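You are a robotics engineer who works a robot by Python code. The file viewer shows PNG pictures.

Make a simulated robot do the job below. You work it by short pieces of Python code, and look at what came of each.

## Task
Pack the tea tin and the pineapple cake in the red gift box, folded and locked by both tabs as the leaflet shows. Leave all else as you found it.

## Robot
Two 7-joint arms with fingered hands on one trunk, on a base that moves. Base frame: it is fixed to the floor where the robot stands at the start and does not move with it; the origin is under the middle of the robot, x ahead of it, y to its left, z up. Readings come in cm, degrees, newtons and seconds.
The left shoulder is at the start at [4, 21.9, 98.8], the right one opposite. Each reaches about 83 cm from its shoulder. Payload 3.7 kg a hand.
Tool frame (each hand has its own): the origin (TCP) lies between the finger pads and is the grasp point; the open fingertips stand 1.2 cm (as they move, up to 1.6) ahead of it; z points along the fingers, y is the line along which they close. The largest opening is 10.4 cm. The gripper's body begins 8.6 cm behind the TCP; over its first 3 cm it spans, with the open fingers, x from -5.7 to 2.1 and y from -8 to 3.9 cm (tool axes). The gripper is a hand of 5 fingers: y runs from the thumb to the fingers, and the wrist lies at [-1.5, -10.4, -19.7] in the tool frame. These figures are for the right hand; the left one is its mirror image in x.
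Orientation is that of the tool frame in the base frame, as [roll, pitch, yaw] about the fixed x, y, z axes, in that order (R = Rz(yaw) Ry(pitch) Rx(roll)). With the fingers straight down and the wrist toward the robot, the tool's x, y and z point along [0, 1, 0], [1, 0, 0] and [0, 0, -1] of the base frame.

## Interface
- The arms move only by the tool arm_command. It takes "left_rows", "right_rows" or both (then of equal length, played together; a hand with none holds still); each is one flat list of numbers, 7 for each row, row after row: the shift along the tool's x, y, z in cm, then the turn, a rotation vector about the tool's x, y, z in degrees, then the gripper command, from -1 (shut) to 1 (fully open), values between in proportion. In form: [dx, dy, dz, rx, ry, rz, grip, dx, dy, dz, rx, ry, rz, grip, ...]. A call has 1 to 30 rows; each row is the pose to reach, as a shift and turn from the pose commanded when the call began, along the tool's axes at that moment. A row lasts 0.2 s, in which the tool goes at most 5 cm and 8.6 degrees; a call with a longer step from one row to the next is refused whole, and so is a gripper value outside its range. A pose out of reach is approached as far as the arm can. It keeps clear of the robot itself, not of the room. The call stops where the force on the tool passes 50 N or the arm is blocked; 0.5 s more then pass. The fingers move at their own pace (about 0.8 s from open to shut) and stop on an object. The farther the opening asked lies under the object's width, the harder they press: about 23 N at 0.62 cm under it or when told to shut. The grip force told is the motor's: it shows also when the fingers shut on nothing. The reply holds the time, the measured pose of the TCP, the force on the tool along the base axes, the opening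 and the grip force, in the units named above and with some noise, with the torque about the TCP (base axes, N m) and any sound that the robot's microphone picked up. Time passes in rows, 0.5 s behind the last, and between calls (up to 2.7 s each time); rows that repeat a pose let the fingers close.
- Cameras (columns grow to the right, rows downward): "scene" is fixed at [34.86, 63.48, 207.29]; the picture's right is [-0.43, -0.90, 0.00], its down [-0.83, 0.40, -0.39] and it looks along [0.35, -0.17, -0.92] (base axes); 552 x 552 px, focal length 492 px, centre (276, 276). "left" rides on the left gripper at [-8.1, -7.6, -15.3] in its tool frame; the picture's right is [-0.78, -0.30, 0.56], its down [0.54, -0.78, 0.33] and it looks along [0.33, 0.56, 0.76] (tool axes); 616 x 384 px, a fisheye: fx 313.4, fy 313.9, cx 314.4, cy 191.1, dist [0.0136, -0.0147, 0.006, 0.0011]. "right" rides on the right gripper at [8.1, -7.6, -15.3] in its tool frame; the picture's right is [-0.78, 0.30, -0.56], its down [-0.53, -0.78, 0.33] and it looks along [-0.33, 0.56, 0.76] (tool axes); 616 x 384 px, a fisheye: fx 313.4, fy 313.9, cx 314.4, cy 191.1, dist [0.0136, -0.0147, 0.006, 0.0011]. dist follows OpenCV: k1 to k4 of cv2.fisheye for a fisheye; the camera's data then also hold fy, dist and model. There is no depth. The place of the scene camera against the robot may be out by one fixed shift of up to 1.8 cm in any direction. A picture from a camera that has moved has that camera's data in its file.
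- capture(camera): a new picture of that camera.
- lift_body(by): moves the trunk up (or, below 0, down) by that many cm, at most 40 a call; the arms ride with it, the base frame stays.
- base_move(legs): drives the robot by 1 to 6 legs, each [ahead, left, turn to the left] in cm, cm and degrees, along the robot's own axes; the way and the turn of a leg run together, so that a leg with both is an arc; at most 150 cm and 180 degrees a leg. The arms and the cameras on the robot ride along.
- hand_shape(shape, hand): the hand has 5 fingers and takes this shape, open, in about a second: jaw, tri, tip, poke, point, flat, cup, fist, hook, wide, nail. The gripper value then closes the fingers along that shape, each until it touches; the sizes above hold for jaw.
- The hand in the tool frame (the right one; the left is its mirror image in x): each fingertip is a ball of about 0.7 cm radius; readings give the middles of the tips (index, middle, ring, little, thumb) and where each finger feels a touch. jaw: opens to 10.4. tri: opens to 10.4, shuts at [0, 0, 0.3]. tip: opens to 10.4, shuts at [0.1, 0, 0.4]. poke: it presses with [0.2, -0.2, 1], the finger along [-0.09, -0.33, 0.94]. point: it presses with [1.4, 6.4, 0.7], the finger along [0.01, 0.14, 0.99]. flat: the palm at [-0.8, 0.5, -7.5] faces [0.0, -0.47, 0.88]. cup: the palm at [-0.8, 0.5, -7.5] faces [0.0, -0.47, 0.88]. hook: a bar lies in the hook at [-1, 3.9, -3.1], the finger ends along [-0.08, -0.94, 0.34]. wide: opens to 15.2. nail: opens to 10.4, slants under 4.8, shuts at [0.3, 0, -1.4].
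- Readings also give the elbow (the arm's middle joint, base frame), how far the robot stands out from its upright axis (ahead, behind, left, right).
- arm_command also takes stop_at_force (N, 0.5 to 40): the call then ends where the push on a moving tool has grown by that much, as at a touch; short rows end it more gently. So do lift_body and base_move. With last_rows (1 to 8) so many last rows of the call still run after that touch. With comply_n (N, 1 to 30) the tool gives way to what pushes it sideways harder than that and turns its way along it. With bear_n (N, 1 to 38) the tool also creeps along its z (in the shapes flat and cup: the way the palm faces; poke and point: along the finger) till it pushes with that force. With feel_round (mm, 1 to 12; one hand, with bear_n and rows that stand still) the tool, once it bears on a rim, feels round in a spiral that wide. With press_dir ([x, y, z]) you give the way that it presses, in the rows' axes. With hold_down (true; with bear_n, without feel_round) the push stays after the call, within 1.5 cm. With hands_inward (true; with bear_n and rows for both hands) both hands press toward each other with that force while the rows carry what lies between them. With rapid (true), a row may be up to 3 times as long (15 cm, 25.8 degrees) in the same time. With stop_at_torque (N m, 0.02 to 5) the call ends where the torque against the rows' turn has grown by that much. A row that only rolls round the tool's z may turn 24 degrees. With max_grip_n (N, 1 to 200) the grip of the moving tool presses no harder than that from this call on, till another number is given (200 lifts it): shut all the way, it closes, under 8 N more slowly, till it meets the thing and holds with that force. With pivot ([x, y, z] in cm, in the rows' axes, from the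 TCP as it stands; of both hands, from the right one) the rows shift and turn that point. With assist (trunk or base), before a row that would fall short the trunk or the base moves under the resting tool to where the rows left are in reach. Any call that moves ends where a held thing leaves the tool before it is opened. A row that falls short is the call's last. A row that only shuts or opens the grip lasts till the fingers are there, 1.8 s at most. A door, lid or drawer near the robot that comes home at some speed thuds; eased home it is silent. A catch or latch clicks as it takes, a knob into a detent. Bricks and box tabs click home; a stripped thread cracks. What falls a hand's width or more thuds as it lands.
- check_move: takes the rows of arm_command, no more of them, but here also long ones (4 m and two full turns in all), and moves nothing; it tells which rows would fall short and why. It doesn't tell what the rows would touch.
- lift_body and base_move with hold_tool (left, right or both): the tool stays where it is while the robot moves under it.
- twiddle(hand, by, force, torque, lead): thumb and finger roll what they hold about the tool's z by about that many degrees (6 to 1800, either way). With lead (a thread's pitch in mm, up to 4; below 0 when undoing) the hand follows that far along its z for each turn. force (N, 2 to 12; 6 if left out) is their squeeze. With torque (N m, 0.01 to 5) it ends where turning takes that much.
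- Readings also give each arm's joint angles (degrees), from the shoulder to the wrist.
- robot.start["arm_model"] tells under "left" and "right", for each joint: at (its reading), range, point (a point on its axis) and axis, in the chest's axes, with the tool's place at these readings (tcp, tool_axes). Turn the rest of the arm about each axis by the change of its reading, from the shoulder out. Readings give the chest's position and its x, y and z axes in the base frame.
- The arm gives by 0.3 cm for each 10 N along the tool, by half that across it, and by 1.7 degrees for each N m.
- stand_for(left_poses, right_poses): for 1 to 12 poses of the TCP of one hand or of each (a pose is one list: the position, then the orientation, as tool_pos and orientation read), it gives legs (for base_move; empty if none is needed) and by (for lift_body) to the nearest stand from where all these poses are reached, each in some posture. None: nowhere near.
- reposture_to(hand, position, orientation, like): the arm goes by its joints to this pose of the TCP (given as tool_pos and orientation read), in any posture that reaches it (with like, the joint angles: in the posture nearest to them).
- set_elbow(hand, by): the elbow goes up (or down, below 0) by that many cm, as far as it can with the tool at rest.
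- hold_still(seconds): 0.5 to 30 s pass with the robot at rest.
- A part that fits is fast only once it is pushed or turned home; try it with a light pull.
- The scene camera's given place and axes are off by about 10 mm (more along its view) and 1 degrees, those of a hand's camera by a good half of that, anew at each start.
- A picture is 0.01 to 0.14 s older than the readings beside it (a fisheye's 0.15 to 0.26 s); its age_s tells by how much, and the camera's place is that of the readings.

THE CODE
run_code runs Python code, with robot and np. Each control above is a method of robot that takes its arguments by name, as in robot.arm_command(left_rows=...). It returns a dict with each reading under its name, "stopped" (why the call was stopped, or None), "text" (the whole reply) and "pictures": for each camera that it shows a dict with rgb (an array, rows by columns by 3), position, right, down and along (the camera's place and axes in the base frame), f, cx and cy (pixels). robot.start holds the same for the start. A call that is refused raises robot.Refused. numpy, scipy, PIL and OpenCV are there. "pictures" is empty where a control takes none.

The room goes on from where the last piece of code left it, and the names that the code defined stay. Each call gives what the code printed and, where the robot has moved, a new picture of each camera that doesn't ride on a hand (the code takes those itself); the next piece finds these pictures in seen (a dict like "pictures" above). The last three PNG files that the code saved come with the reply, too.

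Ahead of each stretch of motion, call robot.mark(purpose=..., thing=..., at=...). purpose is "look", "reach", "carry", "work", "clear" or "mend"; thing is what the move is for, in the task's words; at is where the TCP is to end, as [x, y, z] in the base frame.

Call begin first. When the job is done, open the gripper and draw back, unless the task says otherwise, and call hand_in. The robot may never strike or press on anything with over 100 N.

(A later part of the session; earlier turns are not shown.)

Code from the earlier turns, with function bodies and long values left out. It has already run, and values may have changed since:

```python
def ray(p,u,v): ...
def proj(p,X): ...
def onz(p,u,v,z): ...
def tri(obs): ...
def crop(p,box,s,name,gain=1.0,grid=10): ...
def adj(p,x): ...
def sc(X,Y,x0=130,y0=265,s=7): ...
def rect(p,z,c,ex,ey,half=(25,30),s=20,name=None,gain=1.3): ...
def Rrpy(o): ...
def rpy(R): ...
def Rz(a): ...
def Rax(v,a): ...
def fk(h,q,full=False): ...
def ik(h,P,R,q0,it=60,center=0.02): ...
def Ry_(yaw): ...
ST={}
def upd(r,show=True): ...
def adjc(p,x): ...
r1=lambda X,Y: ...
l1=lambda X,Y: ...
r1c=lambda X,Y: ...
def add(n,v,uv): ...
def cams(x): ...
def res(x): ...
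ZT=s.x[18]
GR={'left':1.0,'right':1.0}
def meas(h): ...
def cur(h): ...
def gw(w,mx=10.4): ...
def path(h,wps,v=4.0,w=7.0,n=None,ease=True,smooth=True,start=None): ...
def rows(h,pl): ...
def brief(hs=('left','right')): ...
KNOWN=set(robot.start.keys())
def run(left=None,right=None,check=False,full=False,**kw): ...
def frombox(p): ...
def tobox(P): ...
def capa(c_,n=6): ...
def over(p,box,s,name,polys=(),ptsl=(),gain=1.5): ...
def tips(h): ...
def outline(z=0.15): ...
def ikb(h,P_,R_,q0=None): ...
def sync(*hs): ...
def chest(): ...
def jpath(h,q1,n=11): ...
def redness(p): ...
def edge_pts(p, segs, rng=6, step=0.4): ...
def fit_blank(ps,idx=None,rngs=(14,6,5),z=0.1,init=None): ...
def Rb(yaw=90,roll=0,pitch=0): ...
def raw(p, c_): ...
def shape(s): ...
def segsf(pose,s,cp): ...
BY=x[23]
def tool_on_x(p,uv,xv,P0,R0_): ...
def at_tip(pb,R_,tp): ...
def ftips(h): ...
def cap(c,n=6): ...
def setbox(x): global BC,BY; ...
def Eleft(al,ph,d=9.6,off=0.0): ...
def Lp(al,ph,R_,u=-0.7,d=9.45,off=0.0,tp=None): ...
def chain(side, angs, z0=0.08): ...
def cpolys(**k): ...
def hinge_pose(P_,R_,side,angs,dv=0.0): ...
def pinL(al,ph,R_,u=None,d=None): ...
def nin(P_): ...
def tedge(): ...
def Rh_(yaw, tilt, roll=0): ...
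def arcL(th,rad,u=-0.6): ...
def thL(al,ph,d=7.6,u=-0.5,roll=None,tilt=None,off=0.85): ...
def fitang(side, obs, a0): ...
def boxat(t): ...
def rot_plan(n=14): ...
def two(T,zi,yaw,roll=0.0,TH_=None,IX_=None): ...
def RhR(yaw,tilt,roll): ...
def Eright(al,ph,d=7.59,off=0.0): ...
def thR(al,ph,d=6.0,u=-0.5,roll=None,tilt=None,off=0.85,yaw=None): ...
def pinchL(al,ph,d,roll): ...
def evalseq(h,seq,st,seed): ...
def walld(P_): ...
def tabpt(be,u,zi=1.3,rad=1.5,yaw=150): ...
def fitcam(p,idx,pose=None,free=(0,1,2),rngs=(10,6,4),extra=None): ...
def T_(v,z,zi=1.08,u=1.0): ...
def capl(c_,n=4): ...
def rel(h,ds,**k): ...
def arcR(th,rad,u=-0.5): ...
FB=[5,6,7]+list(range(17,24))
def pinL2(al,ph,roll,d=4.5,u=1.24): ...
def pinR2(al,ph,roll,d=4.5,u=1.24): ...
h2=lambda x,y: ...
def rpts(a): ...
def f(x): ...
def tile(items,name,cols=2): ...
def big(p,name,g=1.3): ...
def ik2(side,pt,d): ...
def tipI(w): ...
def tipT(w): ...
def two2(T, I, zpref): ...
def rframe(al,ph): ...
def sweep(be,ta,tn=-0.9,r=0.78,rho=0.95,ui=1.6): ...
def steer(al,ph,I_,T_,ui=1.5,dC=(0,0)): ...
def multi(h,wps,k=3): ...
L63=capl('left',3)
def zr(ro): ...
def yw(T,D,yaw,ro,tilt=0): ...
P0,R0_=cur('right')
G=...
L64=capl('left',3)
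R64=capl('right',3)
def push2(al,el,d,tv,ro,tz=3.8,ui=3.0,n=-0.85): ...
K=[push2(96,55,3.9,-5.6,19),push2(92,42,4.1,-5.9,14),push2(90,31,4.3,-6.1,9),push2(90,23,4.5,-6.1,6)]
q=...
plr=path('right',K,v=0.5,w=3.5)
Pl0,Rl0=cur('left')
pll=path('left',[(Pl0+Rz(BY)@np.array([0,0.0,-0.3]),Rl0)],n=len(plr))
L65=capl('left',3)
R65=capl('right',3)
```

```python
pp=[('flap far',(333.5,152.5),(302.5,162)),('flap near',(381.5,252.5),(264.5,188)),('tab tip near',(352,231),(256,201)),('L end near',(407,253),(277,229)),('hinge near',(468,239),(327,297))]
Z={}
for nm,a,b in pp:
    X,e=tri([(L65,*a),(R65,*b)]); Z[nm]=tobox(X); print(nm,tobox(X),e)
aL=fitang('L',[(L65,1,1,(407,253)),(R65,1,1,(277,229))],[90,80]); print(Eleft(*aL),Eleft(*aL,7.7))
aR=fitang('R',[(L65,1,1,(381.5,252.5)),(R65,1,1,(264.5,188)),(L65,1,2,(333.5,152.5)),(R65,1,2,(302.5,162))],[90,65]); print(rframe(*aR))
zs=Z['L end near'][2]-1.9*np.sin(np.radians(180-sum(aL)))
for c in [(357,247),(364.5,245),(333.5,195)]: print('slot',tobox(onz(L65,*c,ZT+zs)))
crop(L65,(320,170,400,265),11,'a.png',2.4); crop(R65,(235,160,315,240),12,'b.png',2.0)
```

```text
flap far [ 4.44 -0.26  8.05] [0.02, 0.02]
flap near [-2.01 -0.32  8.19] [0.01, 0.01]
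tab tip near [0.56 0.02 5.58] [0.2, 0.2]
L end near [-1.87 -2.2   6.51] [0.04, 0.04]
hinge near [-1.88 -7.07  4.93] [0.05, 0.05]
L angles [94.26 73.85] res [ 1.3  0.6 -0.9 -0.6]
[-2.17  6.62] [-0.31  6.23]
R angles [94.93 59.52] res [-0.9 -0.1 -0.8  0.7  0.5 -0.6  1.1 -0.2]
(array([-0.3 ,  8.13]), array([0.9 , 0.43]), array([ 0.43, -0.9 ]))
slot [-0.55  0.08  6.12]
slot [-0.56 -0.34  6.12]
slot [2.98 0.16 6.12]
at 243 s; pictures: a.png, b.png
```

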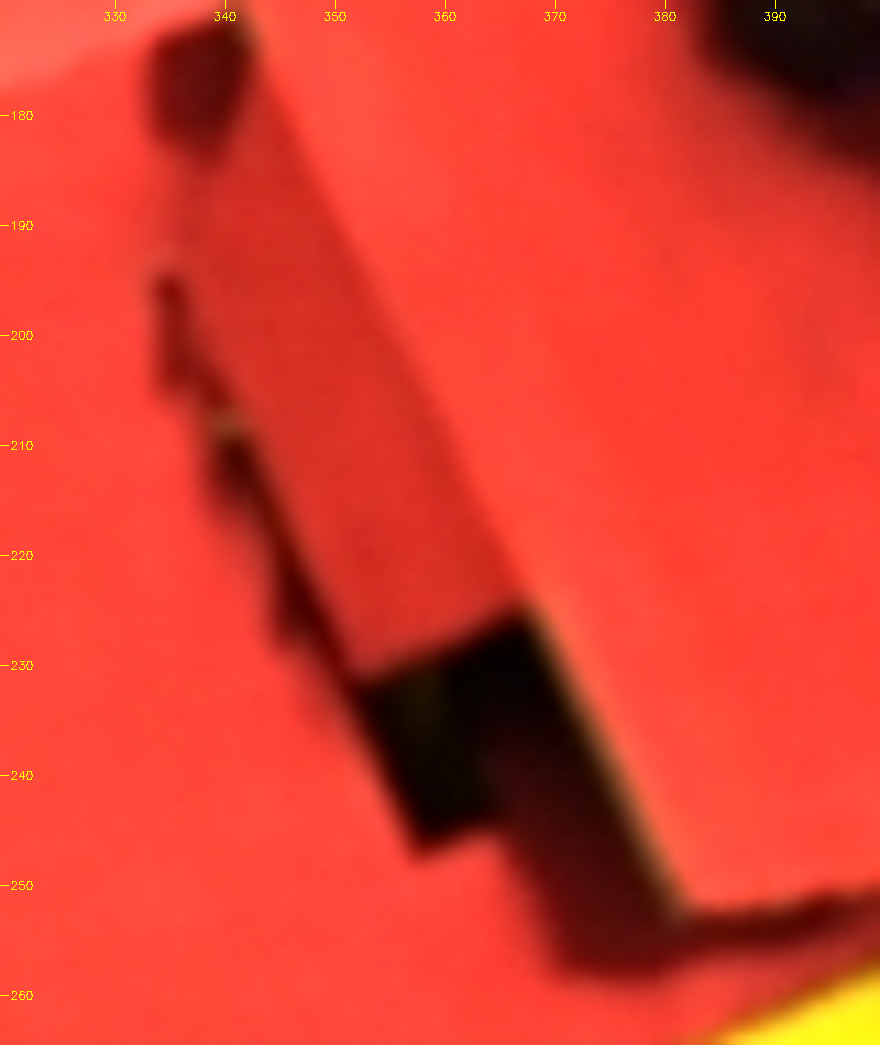

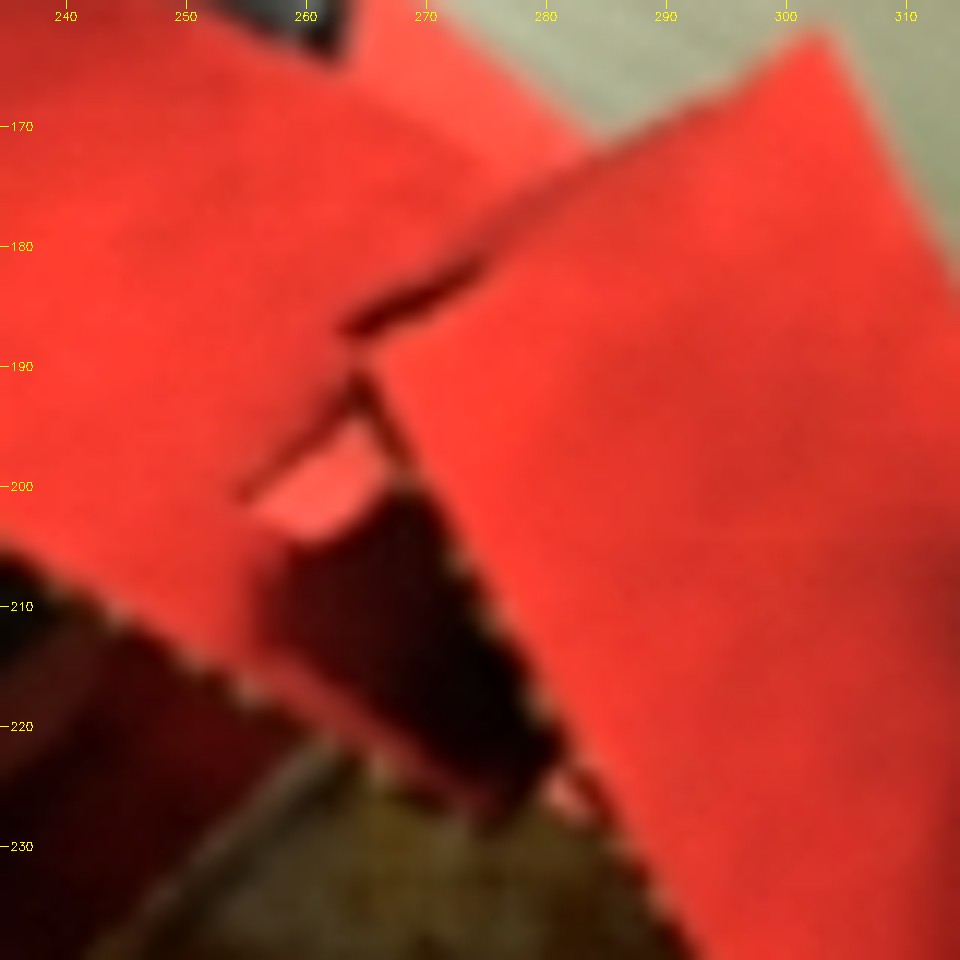

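```python
o,d=ray(L65,352,231); o=tobox(o); d=Rz(-BY)@d
for z in (7.2,7.05,6.9): p=o+d*(z-o[2])/d[2]; print(p,np.hypot(p[1]+0.3,p[2]-8.15))
def push2d(al,el,d,tv,ro,tz=3.8,ui=3.0,n=-0.85,g=None):
    P_,R_,g_=push2(al,el,d,tv,ro,tz,ui,n); return (P_,R_,g_ if g is None else g)
K2=[push2d(86,18.5,4.5,-6.43,5,g=GR['right'])]
Pl0,Rl0=cur('left'); PINT=np.array([0,0,-1.15]); pinw=Pl0+Rl0@PINT; Rn=Rz(BY)@Rax([1,0,0],3.5)@Rz(-BY)@Rl0
wl=[(pinw+Rz(BY)@np.array([0,0.28,0.0])-Rn@PINT,Rn)]
print(tobox(K2[0][0]),tobox(cur('right')[0]))
robot.mark(purpose='work',thing='right flap of the red gift box, tab into the slot',at=[float(x) for x in K2[-1][0]])
r=run(left=path('left',wl,n=3),right=path('right',K2,n=3)); ftips('right'); ftips('left')
L66=capl('left',3); R66=capl('right',3); crop(L66,(315,140,425,270),8,'a.png',2.2); crop(R66,(225,150,335,260),9,'b.png',2.0)
```

```text
[-0.08  0.29  7.2 ] 1.12048717111781
[-0.01  0.25  7.05] 1.2306103996162854
[0.06 0.21 6.9 ] 1.3497809823017113
[-0.42 -5.26  5.76] [-0.43 -5.03  5.91]
t 244.4 stopped None {}
left pos [65.8  70.01 86.06] box [1.35 2.97 4.16] rpy [179.5, 31.6, 52.5] F [1.2, -0.2, 1.6] w 4.92 gf 3.3 q [ 60.  65. -42. 104.  91. -66.  34.] el [ 49. 108.  92.]
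    left_touch [[-0.14, 3.2, -1.21], None, [3.24, 1.24, -3.51], None, [-0.18, -3.12, -1.26]]
right pos [59.54 64.46 87.74] box [-0.24 -5.24  5.84] rpy [154.0, -4.7, 75.5] F [-0.5, 0.5, 0.1] w 6.11 gf 0.4 q [ 101.   -1.  -94.  104. -143.   85.  -80.] el [ 32.  39. 104.]
right index [ 3.09 -3.95  7.14] thumb [-3.35 -6.38  3.96] tool [-0.01, 3.78, 0.39] [0.02, -3.8, 0.25]
left index [4.41 2.84 3.88] thumb [-1.99  2.85  3.92] tool [0.03, 3.06, 0.34] [0.03, -3.34, 0.24]
  touch [array([4.54, 3.5 , 5.29]), None, array([2.55, 7.58, 5.46]), None, array([-1.78,  3.46,  5.31])]
at 244 s; pictures: scene, a.png, b.png
```

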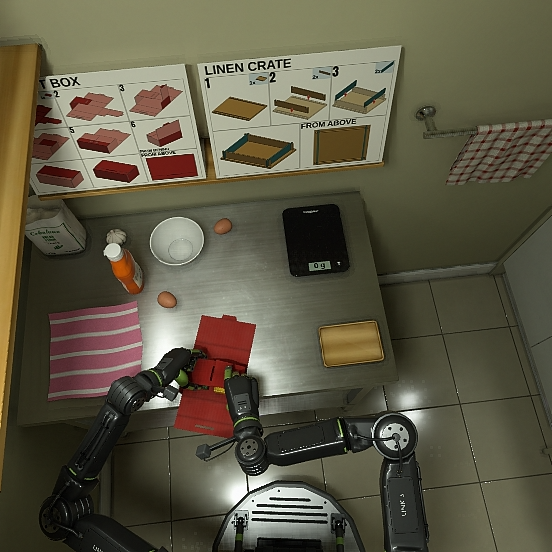

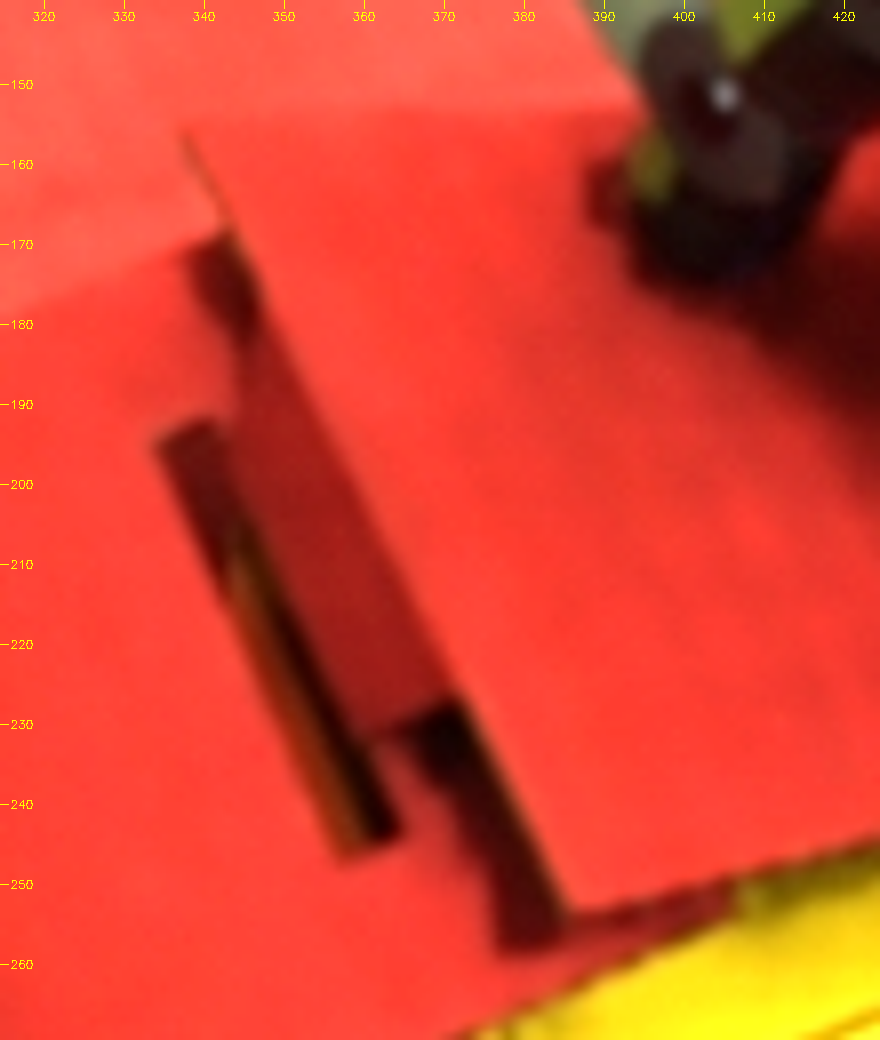

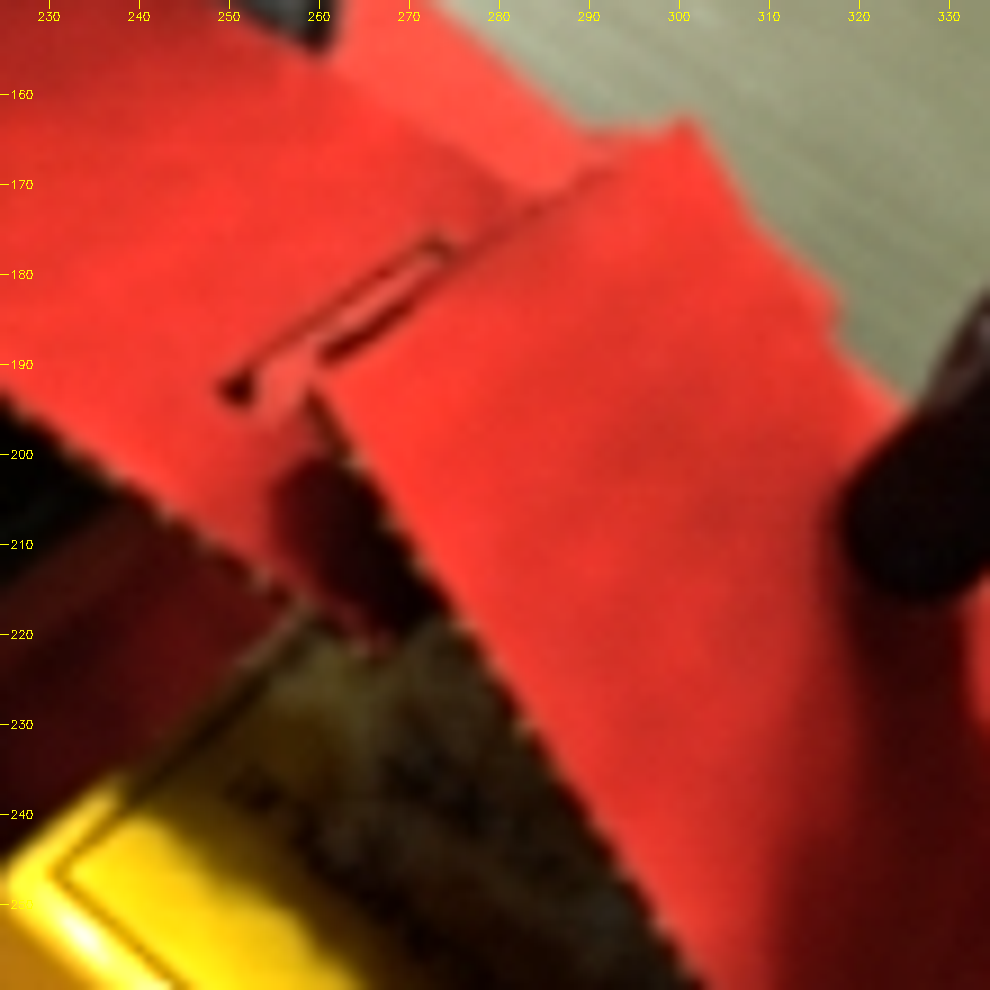

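```python
pp=[('flap far',(337,154.5),(301,163)),('flap near',(385.5,253.5),(259,192)),('L end near',(407,254.5),(267,223)),('slot near/far edge',(356.5,248),(248,193)),('slot far/far edge',(333,194.5),(273,175))]
for nm,a,b in pp:
    X,e=tri([(L66,*a),(R66,*b)]); Z[nm]=tobox(X); print(nm,tobox(X),e)
aL=fitang('L',[(L66,1,1,(407,254.5)),(R66,1,1,(267,223))],[90,80]); print(Eleft(*aL),Eleft(*aL,7.7))
aR=fitang('R',[(L66,1,1,(385.5,253.5)),(R66,1,1,(259,192)),(L66,1,2,(337,154.5)),(R66,1,2,(301,163))],[90,65]); print(rframe(*aR))
o,d=ray(L66,360.5,232); o=tobox(o); d=Rz(-BY)@d; C=(Z['flap far']+Z['flap near'])/2
for z in (6.6,6.4,6.2,6.0): p=o+d*(z-o[2])/d[2]; print(p,np.hypot(*(p-C)[1:]))
zs=Z['slot near/far edge'][2]
for c in [(356.5,248),(365,244.5)]: print('slot',tobox(onz(L66,*c,ZT+zs)))
```

```text
flap far [ 4.02 -0.3   7.7 ] [0.08, 0.08]
flap near [-2.24 -0.4   7.75] [0.07, 0.07]
L end near [-2.24 -1.78  6.52] [0.09, 0.09]
slot near/far edge [-0.93  0.42  6.23] [0.07, 0.07]
slot far/far edge [2.45 0.51 6.35] [0.07, 0.07]
L angles [88.87 81.54] res [-1.5 -4.  -1.2  1.4]
[-1.82  6.26] [0.06 5.94]
R angles [90.38 69.85] res [-2.6 -3.2 -1.8  2.1 -0.3 -3.6 -0.2  2.1]
(array([-0.39,  7.44]), array([0.94, 0.34]), array([ 0.34, -0.94]))
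[-0.36  0.05  6.6 ] 1.1942147367838425
[-0.27 -0.    6.4 ] 1.3709372274079705
[-0.18 -0.05  6.2 ] 1.554875648293221
[-0.09 -0.1   6.  ] 1.7437479858162754
slot [-0.97  0.47  6.23]
slot [-0.94 -0.    6.23]
at 244 s; pictures: none, as the robot has not moved
```

```python
K3=[push2d(86,17.5,4.5,-6.43,5,g=GR['right']),push2d(86,14,4.5,-6.43,5,g=GR['right']),push2d(86,11.5,4.5,-6.43,5,g=GR['right'])]
Pl0,Rl0=cur('left'); pll=[(Pl0+Rz(BY)@np.array([0,-0.2,0.0]),Rl0,GR['left'])]
robot.mark(purpose='work',thing='right flap of the red gift box, tab into the slot',at=[float(x) for x in K3[-1][0]])
r=run(left=pll,right=path('right',K3,n=5,ease=False)); ftips('right'); ftips('left')
L67=capl('left',3); R67=capl('right',3); crop(L67,(315,140,425,270),8,'a.png',2.2); crop(R67,(215,150,335,260),9,'b.png',2.0)
```

```text
t 245.8 stopped None {}
left pos [65.73 69.85 86.02] box [1.39 2.8  4.12] rpy [179.4, 31.8, 52.4] F [0.3, -0.3, 1.5] w 4.96 gf 3.1 q [ 60.  64. -42. 104.  91. -65.  34.] el [ 49. 108.  91.]
    left_touch [[-0.18, 3.17, -1.2], None, [3.2, 1.39, -3.28], None, [-0.05, -3.2, -1.21]]
right pos [59.46 64.47 87.45] box [-0.31 -5.28  5.55] rpy [157.5, -4.4, 76.8] F [-1.5, 0.6, 0.5] w 6.36 gf 0.1 q [ 101.   -0.  -92.  102. -139.   82.  -84.] el [ 32.  38. 104.]
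    right_touch [[0.18, 4.14, 1.23], None, None, None, None]
right index [ 3.05 -3.87  6.63] thumb [-3.55 -6.58  3.77] tool [-0.01, 3.78, 0.39] [0.02, -3.91, 0.32]
  touch [array([ 3.55, -3.38,  6.01]), None, None, None, None]
left index [4.45 2.66 3.84] thumb [-1.95  2.69  3.87] tool [0.03, 3.06, 0.34] [0.03, -3.34, 0.24]
  touch [array([4.55, 3.3 , 5.26]), None, array([2.75, 7.26, 5.23]), None, array([-1.82,  3.38,  5.15])]
at 246 s; pictures: scene, a.png, b.png
```

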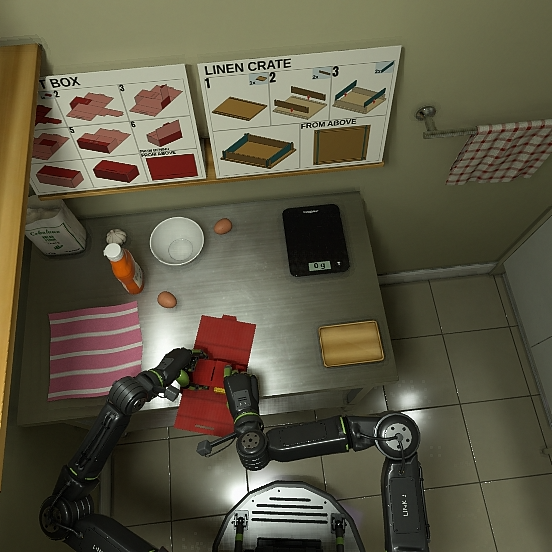

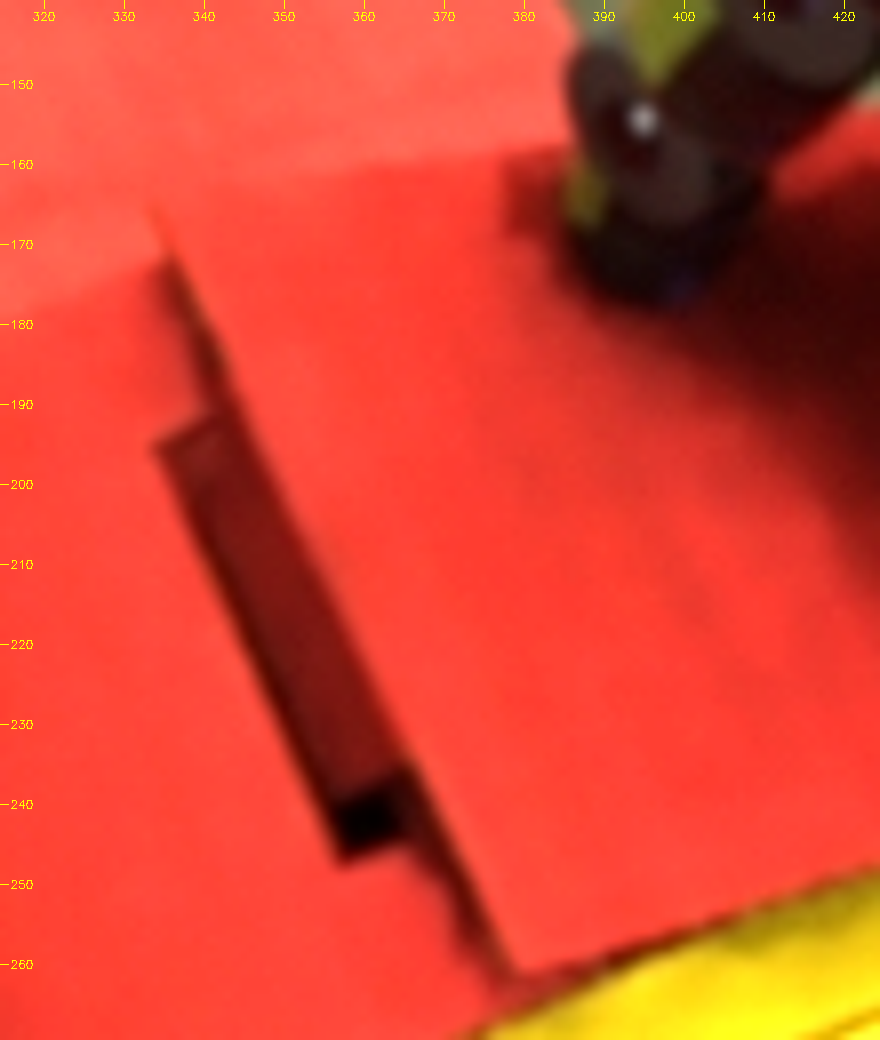

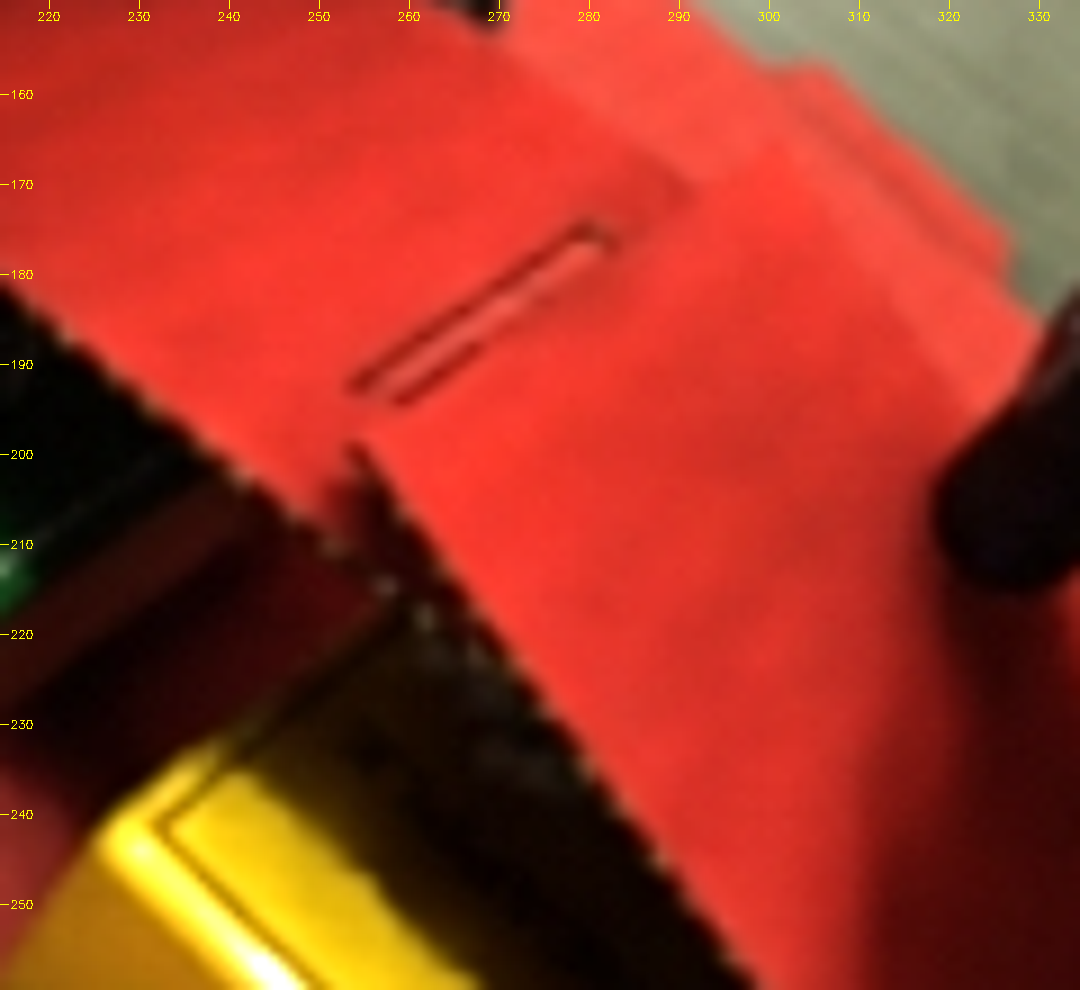

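```python
g=GR['right']
K4=[push2d(87,8,4.6,-6.3,5,g=g),push2d(88,3,4.8,-6.2,5,g=g),push2d(89,-3,5.0,-6.1,5,g=g)]
plr=multi('right',K4,2); Pl0,Rl0=cur('left')
pll=[(Pl0,Rl0,gw(w_)) for w_ in (4.7,5.3,5.8,6.5,7.6,7.6)]
robot.mark(purpose='work',thing='right flap of the red gift box, tab into the slot',at=[float(x) for x in K4[-1][0]])
r=run(left=pll,right=plr); print(r['text'][-600:]); ftips('right'); ftips('left')
L68=capl('left',3); R68=capl('right',3); crop(L68,(250,130,500,330),4,'a.png',2.0); crop(R68,(150,130,400,360),4,'b.png',1.8)
```

```text
t 247.7 stopped stopped in row 6 (right hand): the held thing left the tool; the commanded pose is now the measured one {'stopped in row 6 (right hand)': 'the held thing left the tool; the commanded pose is now the measured one'}
left pos [65.71 69.85 86.03] box [1.37 2.79 4.13] rpy [179.4, 31.8, 52.4] F [-1.2, 1.1, 0.9] w 7.7 gf 0.0 q [ 60.  64. -42. 104.  91. -65.  34.] el [ 49. 108.  91.]
    left_touch [None, None, [3.35, 2.46, -2.95], None, None]
right pos [59.93 65.13 87.08] box [-0.33 -4.47  5.18] rpy [166.2, -4.3, 81.1] F [-1.2, -0.3, 0.1] w 6.54 gf 0.0 q [ 101.    0.  -90.   96. -129.   77.  -95.] el [ 32.  38. 104.]
    right_touch [[0.07, 3.76, 1.06], None, None, None, None]
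], -, -, -, -]
right_joint angles: [100.9, 0.1, -89.6, 95.9, -129.1, 76.6, -94.6]
right_elbow: [31.9, 38.44, 103.81]
left joints allow a turn about the tool's z of: [110.0, -160.0]
right joints allow a turn about the tool's z of: [70.0, -50.0]
trunk travel left (down, up): [-21.3, 25.9]
robot x, y, heading: [10.24, 72.13, -28.2]
stands out: [56.2, 43.2, 57.7, 27.1]
chest position: [10.43, 72.52, 97.53]
chest axes: [[0.8831, -0.4692, -0.0012], [0.4692, 0.8831, -0.0022], [0.0021, 0.0013, 1.0]]
stopped in row 6 (right hand): the held thing left the tool; the commanded pose is now the measured one
right index [ 3.26 -2.66  5.69] thumb [-3.72 -6.24  4.  ] tool [-0.09, 4.03, 0.46] [-0.02, -3.99, 0.24]
  touch [array([ 3.05, -2.53,  5.05]), None, None, None, None]
left index [5.94 2.61 3.81] thumb [-3.27  2.65  3.78] tool [0.02, 4.56, 0.41] [0.06, -4.65, 0.33]
  touch [None, None, array([3.81, 7.2 , 4.89]), None, None]
at 248 s; pictures: scene, a.png, b.png
```

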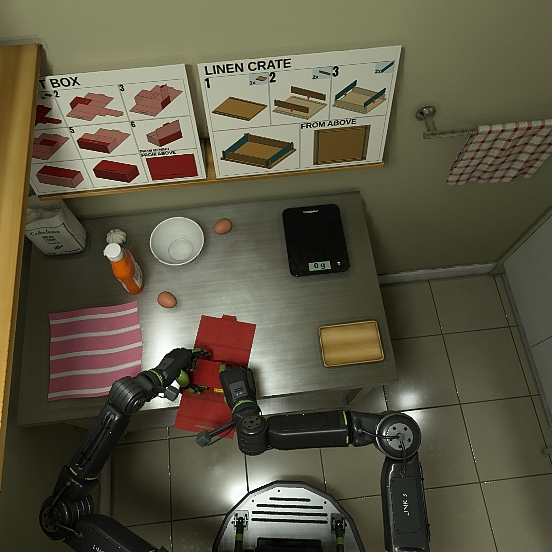

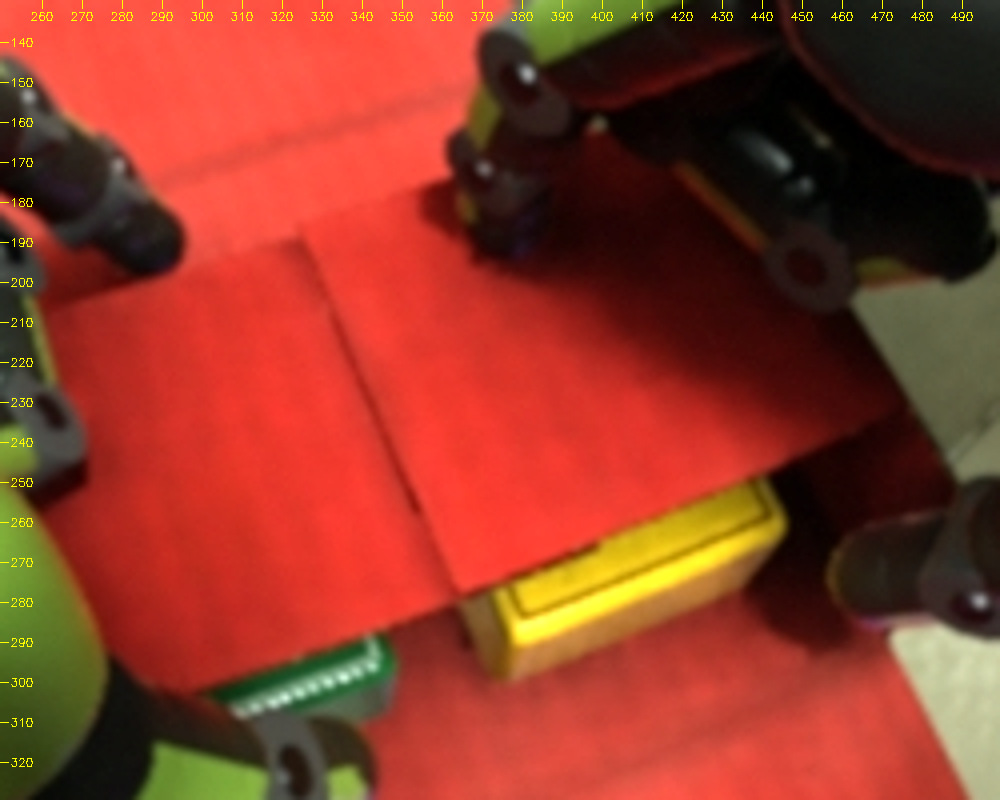

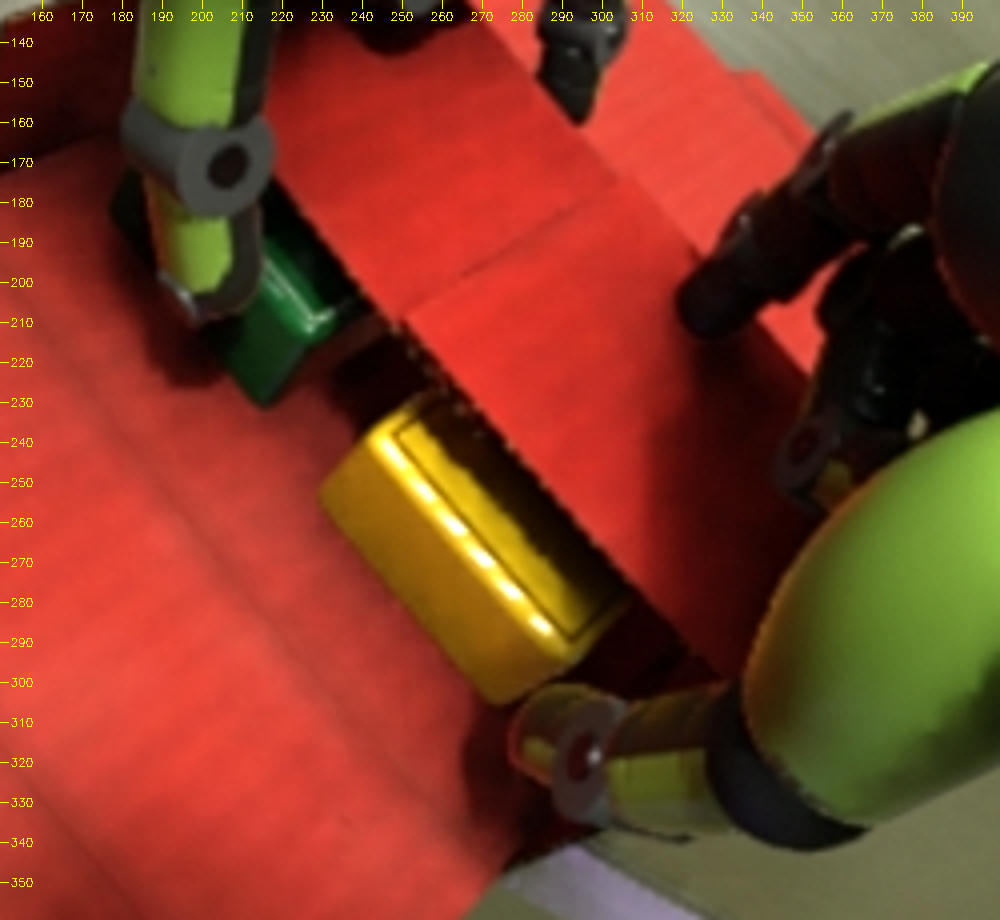

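```python
print(r['text']); print(r.keys()); print(KNOWN)
for nm,a,b in [('R flap near',(364,278),(249,209.5)),('R flap far',(324,185),(305,175)),('L end near',(399,267),(268,238))]:
    X,e=tri([(L68,*a),(R68,*b)]); print(nm,tobox(X),e)
big(L68,'a.png',1.6); big(R68,'b.png',1.6)
```

```text
clock: 247.7
left_tool_pos: [65.71, 69.85, 86.03]
left_orientation: [179.4, 31.8, 52.4]
left_ft_force: [-1.2, 1.1, 0.9]
left_ft_torque: [0.04, -0.03, 0.05]
left_width: 7.7
left_gripper_force: 0.0
left_shape: tip
left_fingertips: [[0.02, 4.56, 0.41], [0.95, -0.43, -4.7], [2.5, -0.71, -5.44], [3.72, -0.81, -6.09], [0.06, -4.65, 0.33]]
left_touch: [-, -, [3.35, 2.46, -2.95], -, -]
left_joint angles: [59.9, 64.5, -42.3, 104.1, 91.2, -65.4, 34.0]
left_elbow: [48.94, 108.44, 91.39]
right_tool_pos: [59.93, 65.13, 87.08]
right_orientation: [166.2, -4.3, 81.1]
right_ft_force: [-1.2, -0.3, 0.1]
right_ft_torque: [0.0, -0.05, 0.02]
right_width: 6.54
right_gripper_force: 0.0
right_shape: tip
right_fingertips: [[-0.09, 4.03, 0.46], [-0.97, -0.38, -4.77], [-2.41, -0.74, -5.53], [-3.67, -0.82, -6.21], [-0.02, -3.99, 0.24]]
right_touch: [[0.07, 3.76, 1.06], -, -, -, -]
right_joint angles: [100.9, 0.1, -89.6, 95.9, -129.1, 76.6, -94.6]
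right_elbow: [31.9, 38.44, 103.81]
left joints allow a turn about the tool's z of: [110.0, -160.0]
right joints allow a turn about the tool's z of: [70.0, -50.0]
trunk travel left (down, up): [-21.3, 25.9]
robot x, y, heading: [10.24, 72.13, -28.2]
stands out: [56.2, 43.2, 57.7, 27.1]
chest position: [10.43, 72.52, 97.53]
chest axes: [[0.8831, -0.4692, -0.0012], [0.4692, 0.8831, -0.0022], [0.0021, 0.0013, 1.0]]
stopped in row 6 (right hand): the held thing left the tool; the commanded pose is now the measured one
dict_keys(['stopped', 'text', 'clock', 'left_tool_pos', 'left_orientation', 'left_ft_force', 'left_ft_torque', 'left_width', 'left_gripper_force', 'left_shape', 'left_fingertips', 'left_touch', 'left_joint angles', 'left_elbow', 'right_tool_pos', 'right_orientation', 'right_ft_force', 'right_ft_torque', 'right_width', 'right_gripper_force', 'right_shape', 'right_fingertips', 'right_touch', 'right_joint angles', 'right_elbow', "left joints allow a turn about the tool's z of", "right joints allow a turn about the tool's z of", 'trunk travel left (down, up)', 'robot x, y, heading', 'stands out', 'chest position', 'chest axes', 'stopped in row 6 (right hand)', 'pictures'])
{'left_joint angles', 'left_gripper_force', 'pictures', 'right_width', 'stands out', 'arm_model', 'left_elbow', 'right_ft_force', 'trunk travel left (down, up)', 'right_tool_pos', 'chest position', 'right_ft_torque', 'chest axes', 'left_orientation', 'stopped', 'right_fingertips', 'left_width', 'text', 'right_orientation', 'right_elbow', 'right_joint angles', 'robot x, y, heading', 'left_ft_force', 'left_fingertips', 'right_gripper_force', 'clock', 'left_ft_torque', 'right_shape', 'left_shape', 'left_tool_pos'}
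R flap near [-2.04  0.24  5.01] [0.03, 0.03]
R flap far [4.47 0.37 4.79] [0.02, 0.02]
L end near [-2.09 -1.81  4.81] [0.0, 0.0]
at 248 s; pictures: a.png, b.png
```

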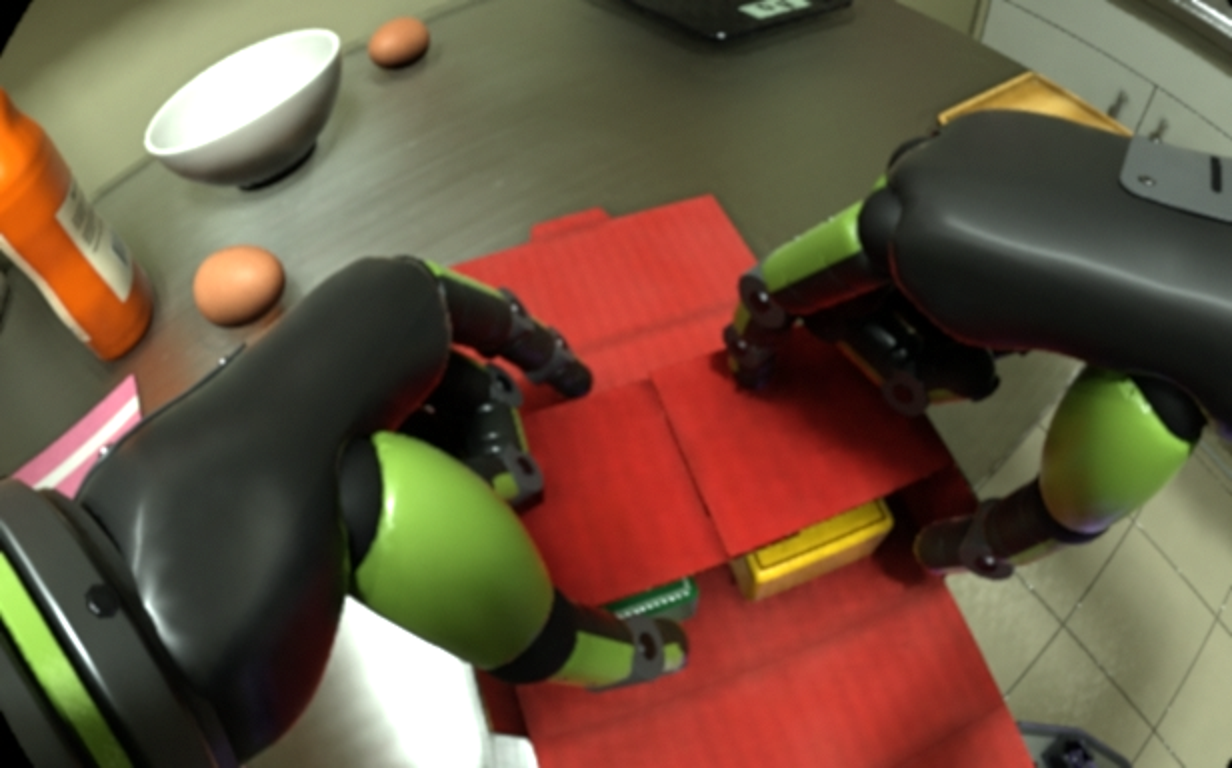

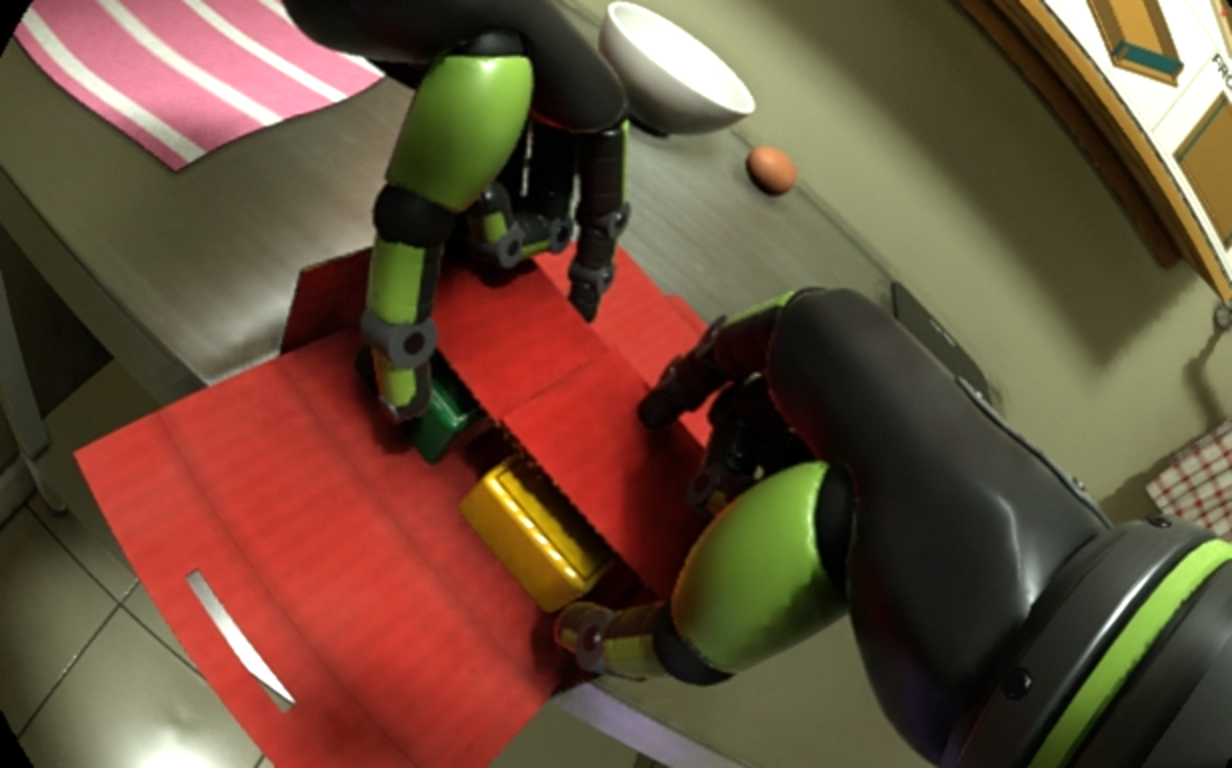

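```python
_run=run
def run(*a,**k):
    r=_run(*a,**k)
    if not k.get('check'):
        for l in r['text'].split('\n'):
            if any(w in l.lower() for w in ('sound','click','thud','heard','microphone','crack')): print('!!! ',l)
    return r
sync('right'); P0,R0_=cur('right')
pl=path('right',[(P0+Rz(BY)@np.array([-0.5,0.9,-0.3]),R0_),(P0+Rz(BY)@np.array([-0.9,1.5,-0.8]),R0_),(P0+Rz(BY)@np.array([-0.9,1.6,-1.35]),R0_)],v=0.4,ease=False)
robot.mark(purpose='work',thing='tab of the right flap of the red gift box, pressed home',at=[float(x) for x in pl[-1][0]])
r=run(right=pl,stop_at_force=5); ftips('right'); ftips('left')
L69=capl('left',3); R69=capl('right',3); crop(L69,(250,130,500,330),4,'a.png',2.0); crop(R69,(150,130,400,360),4,'b.png',1.8)
```

```text
t 250.1 stopped stopped in row 7 (right hand): the force on the tool changed by as much as was asked; the commanded pose now lies on the row's line, as far along as the tool got {'heard': 'click', 'stopped in row 7 (right hand)': "the force on the tool changed by as much as was asked; the commanded pose now lies on the row's line, as far along as the tool got"}
right pos [60.19 66.95 85.88] box [-1.24 -2.87  3.98] rpy [165.7, -4.1, 81.0] F [0.0, -0.4, 1.4] w 6.64 gf 0.1 q [ 100.   -3.  -91.   94. -131.   77.  -92.] el [ 33.  40. 103.]
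    right_touch [[-0.37, 4.08, 1.01], None, None, None, None]
!!!  heard: click
right index [ 2.35 -1.07  4.52] thumb [-4.61 -4.63  2.76] tool [-0.09, 4.03, 0.46] [-0.02, -3.99, 0.24]
  touch [array([ 2.63, -1.19,  3.98]), None, None, None, None]
left index [5.95 2.59 3.76] thumb [-3.26  2.63  3.77] tool [0.02, 4.56, 0.41] [0.06, -4.65, 0.33]
at 250 s; pictures: scene, a.png, b.png
```

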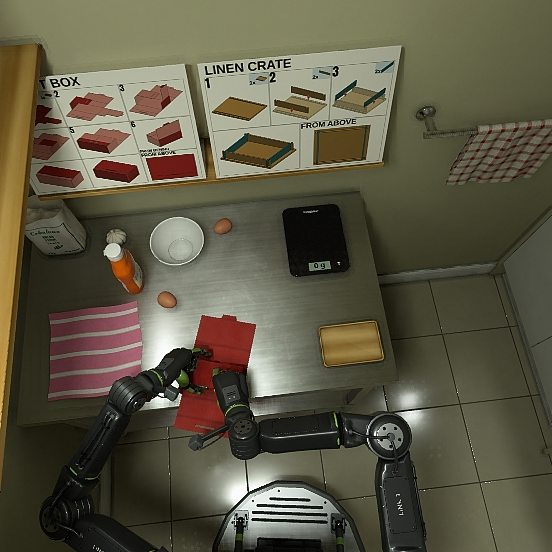

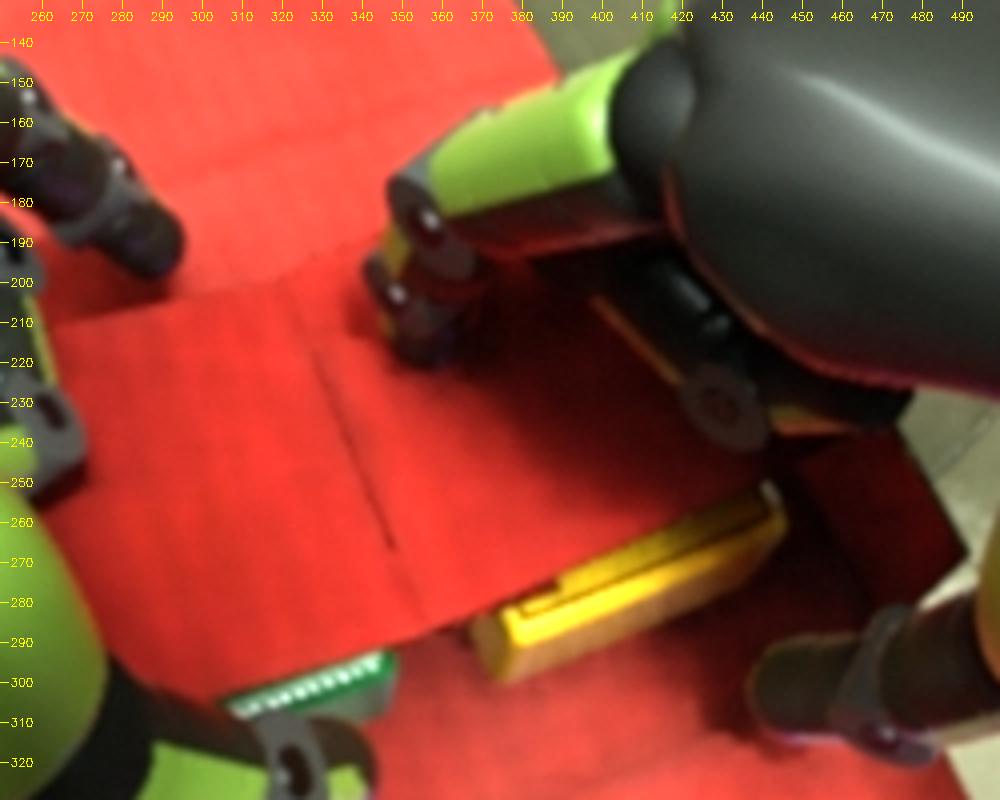

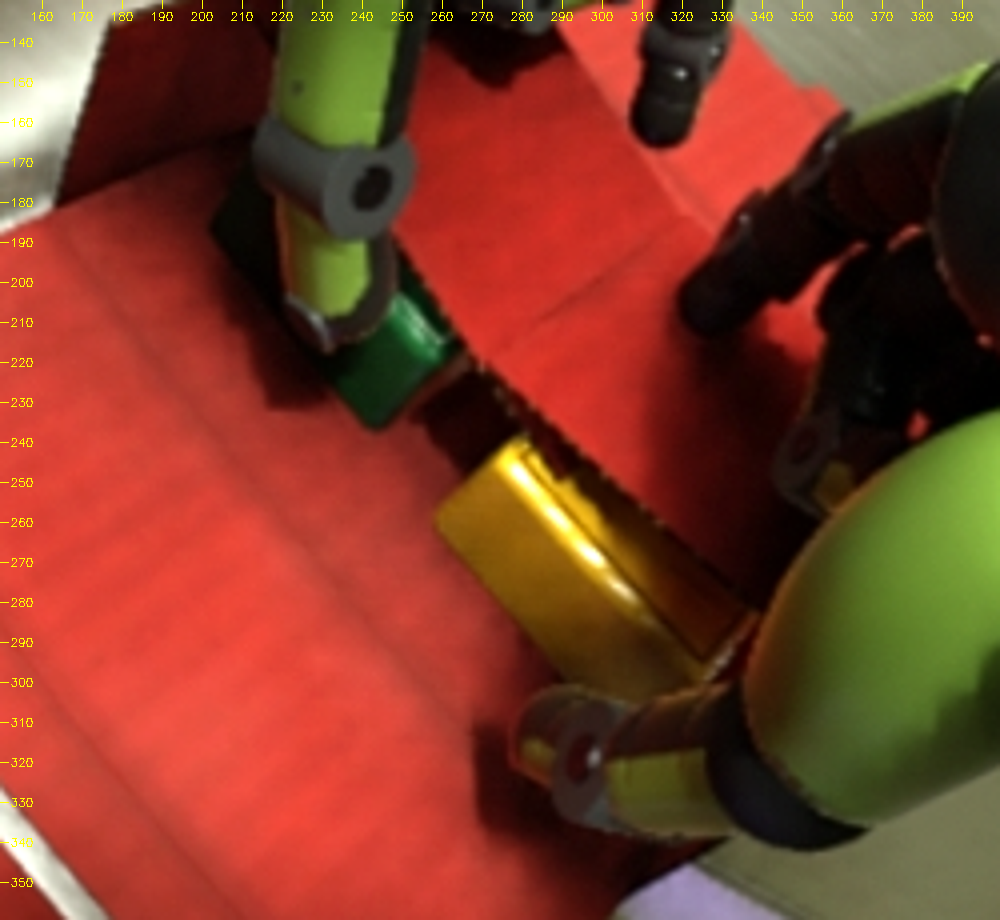

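```python
sync('right')
H1=[two2([-4.7,-4.9,5.2],[2.4,-1.6,6.7],zr(8)),two2([-3.3,-6.2,7.0],[2.4,-4.2,7.4],zr(16)),two2([-0.2,-6.9,7.3],[2.9,-6.7,7.2],zr(25))]
robot.mark(purpose='clear',thing='right flap of the red gift box (lock test)',at=[float(x) for x in H1[-1][0]])
r=run(right=path('right',H1,v=1.2,w=6)); ftips('right'); ftips('left')
L70=capl('left',3); R70=capl('right',3); big(L70,'a.png',1.6); big(R70,'b.png',1.6)
```

```text
t 252.4 stopped None {}
right pos [59.87 62.08 89.52] box [ 1.48 -6.93  7.62] rpy [-179.7, -25.3, 55.0] F [0.8, -0.5, -0.2] w 2.07 gf 4.6 q [  98.    6.  -81.   96. -122.   82.  -74.] el [ 31.  35. 102.]
right index [ 3.   -6.68  7.33] thumb [-0.35 -6.97  7.37] tool [0.04, 1.54, 0.33] [-0.07, -1.82, 0.25]
left index [5.95 2.6  3.76] thumb [-3.26  2.65  3.77] tool [0.02, 4.56, 0.41] [0.06, -4.65, 0.33]
at 252 s; pictures: scene, a.png, b.png
```

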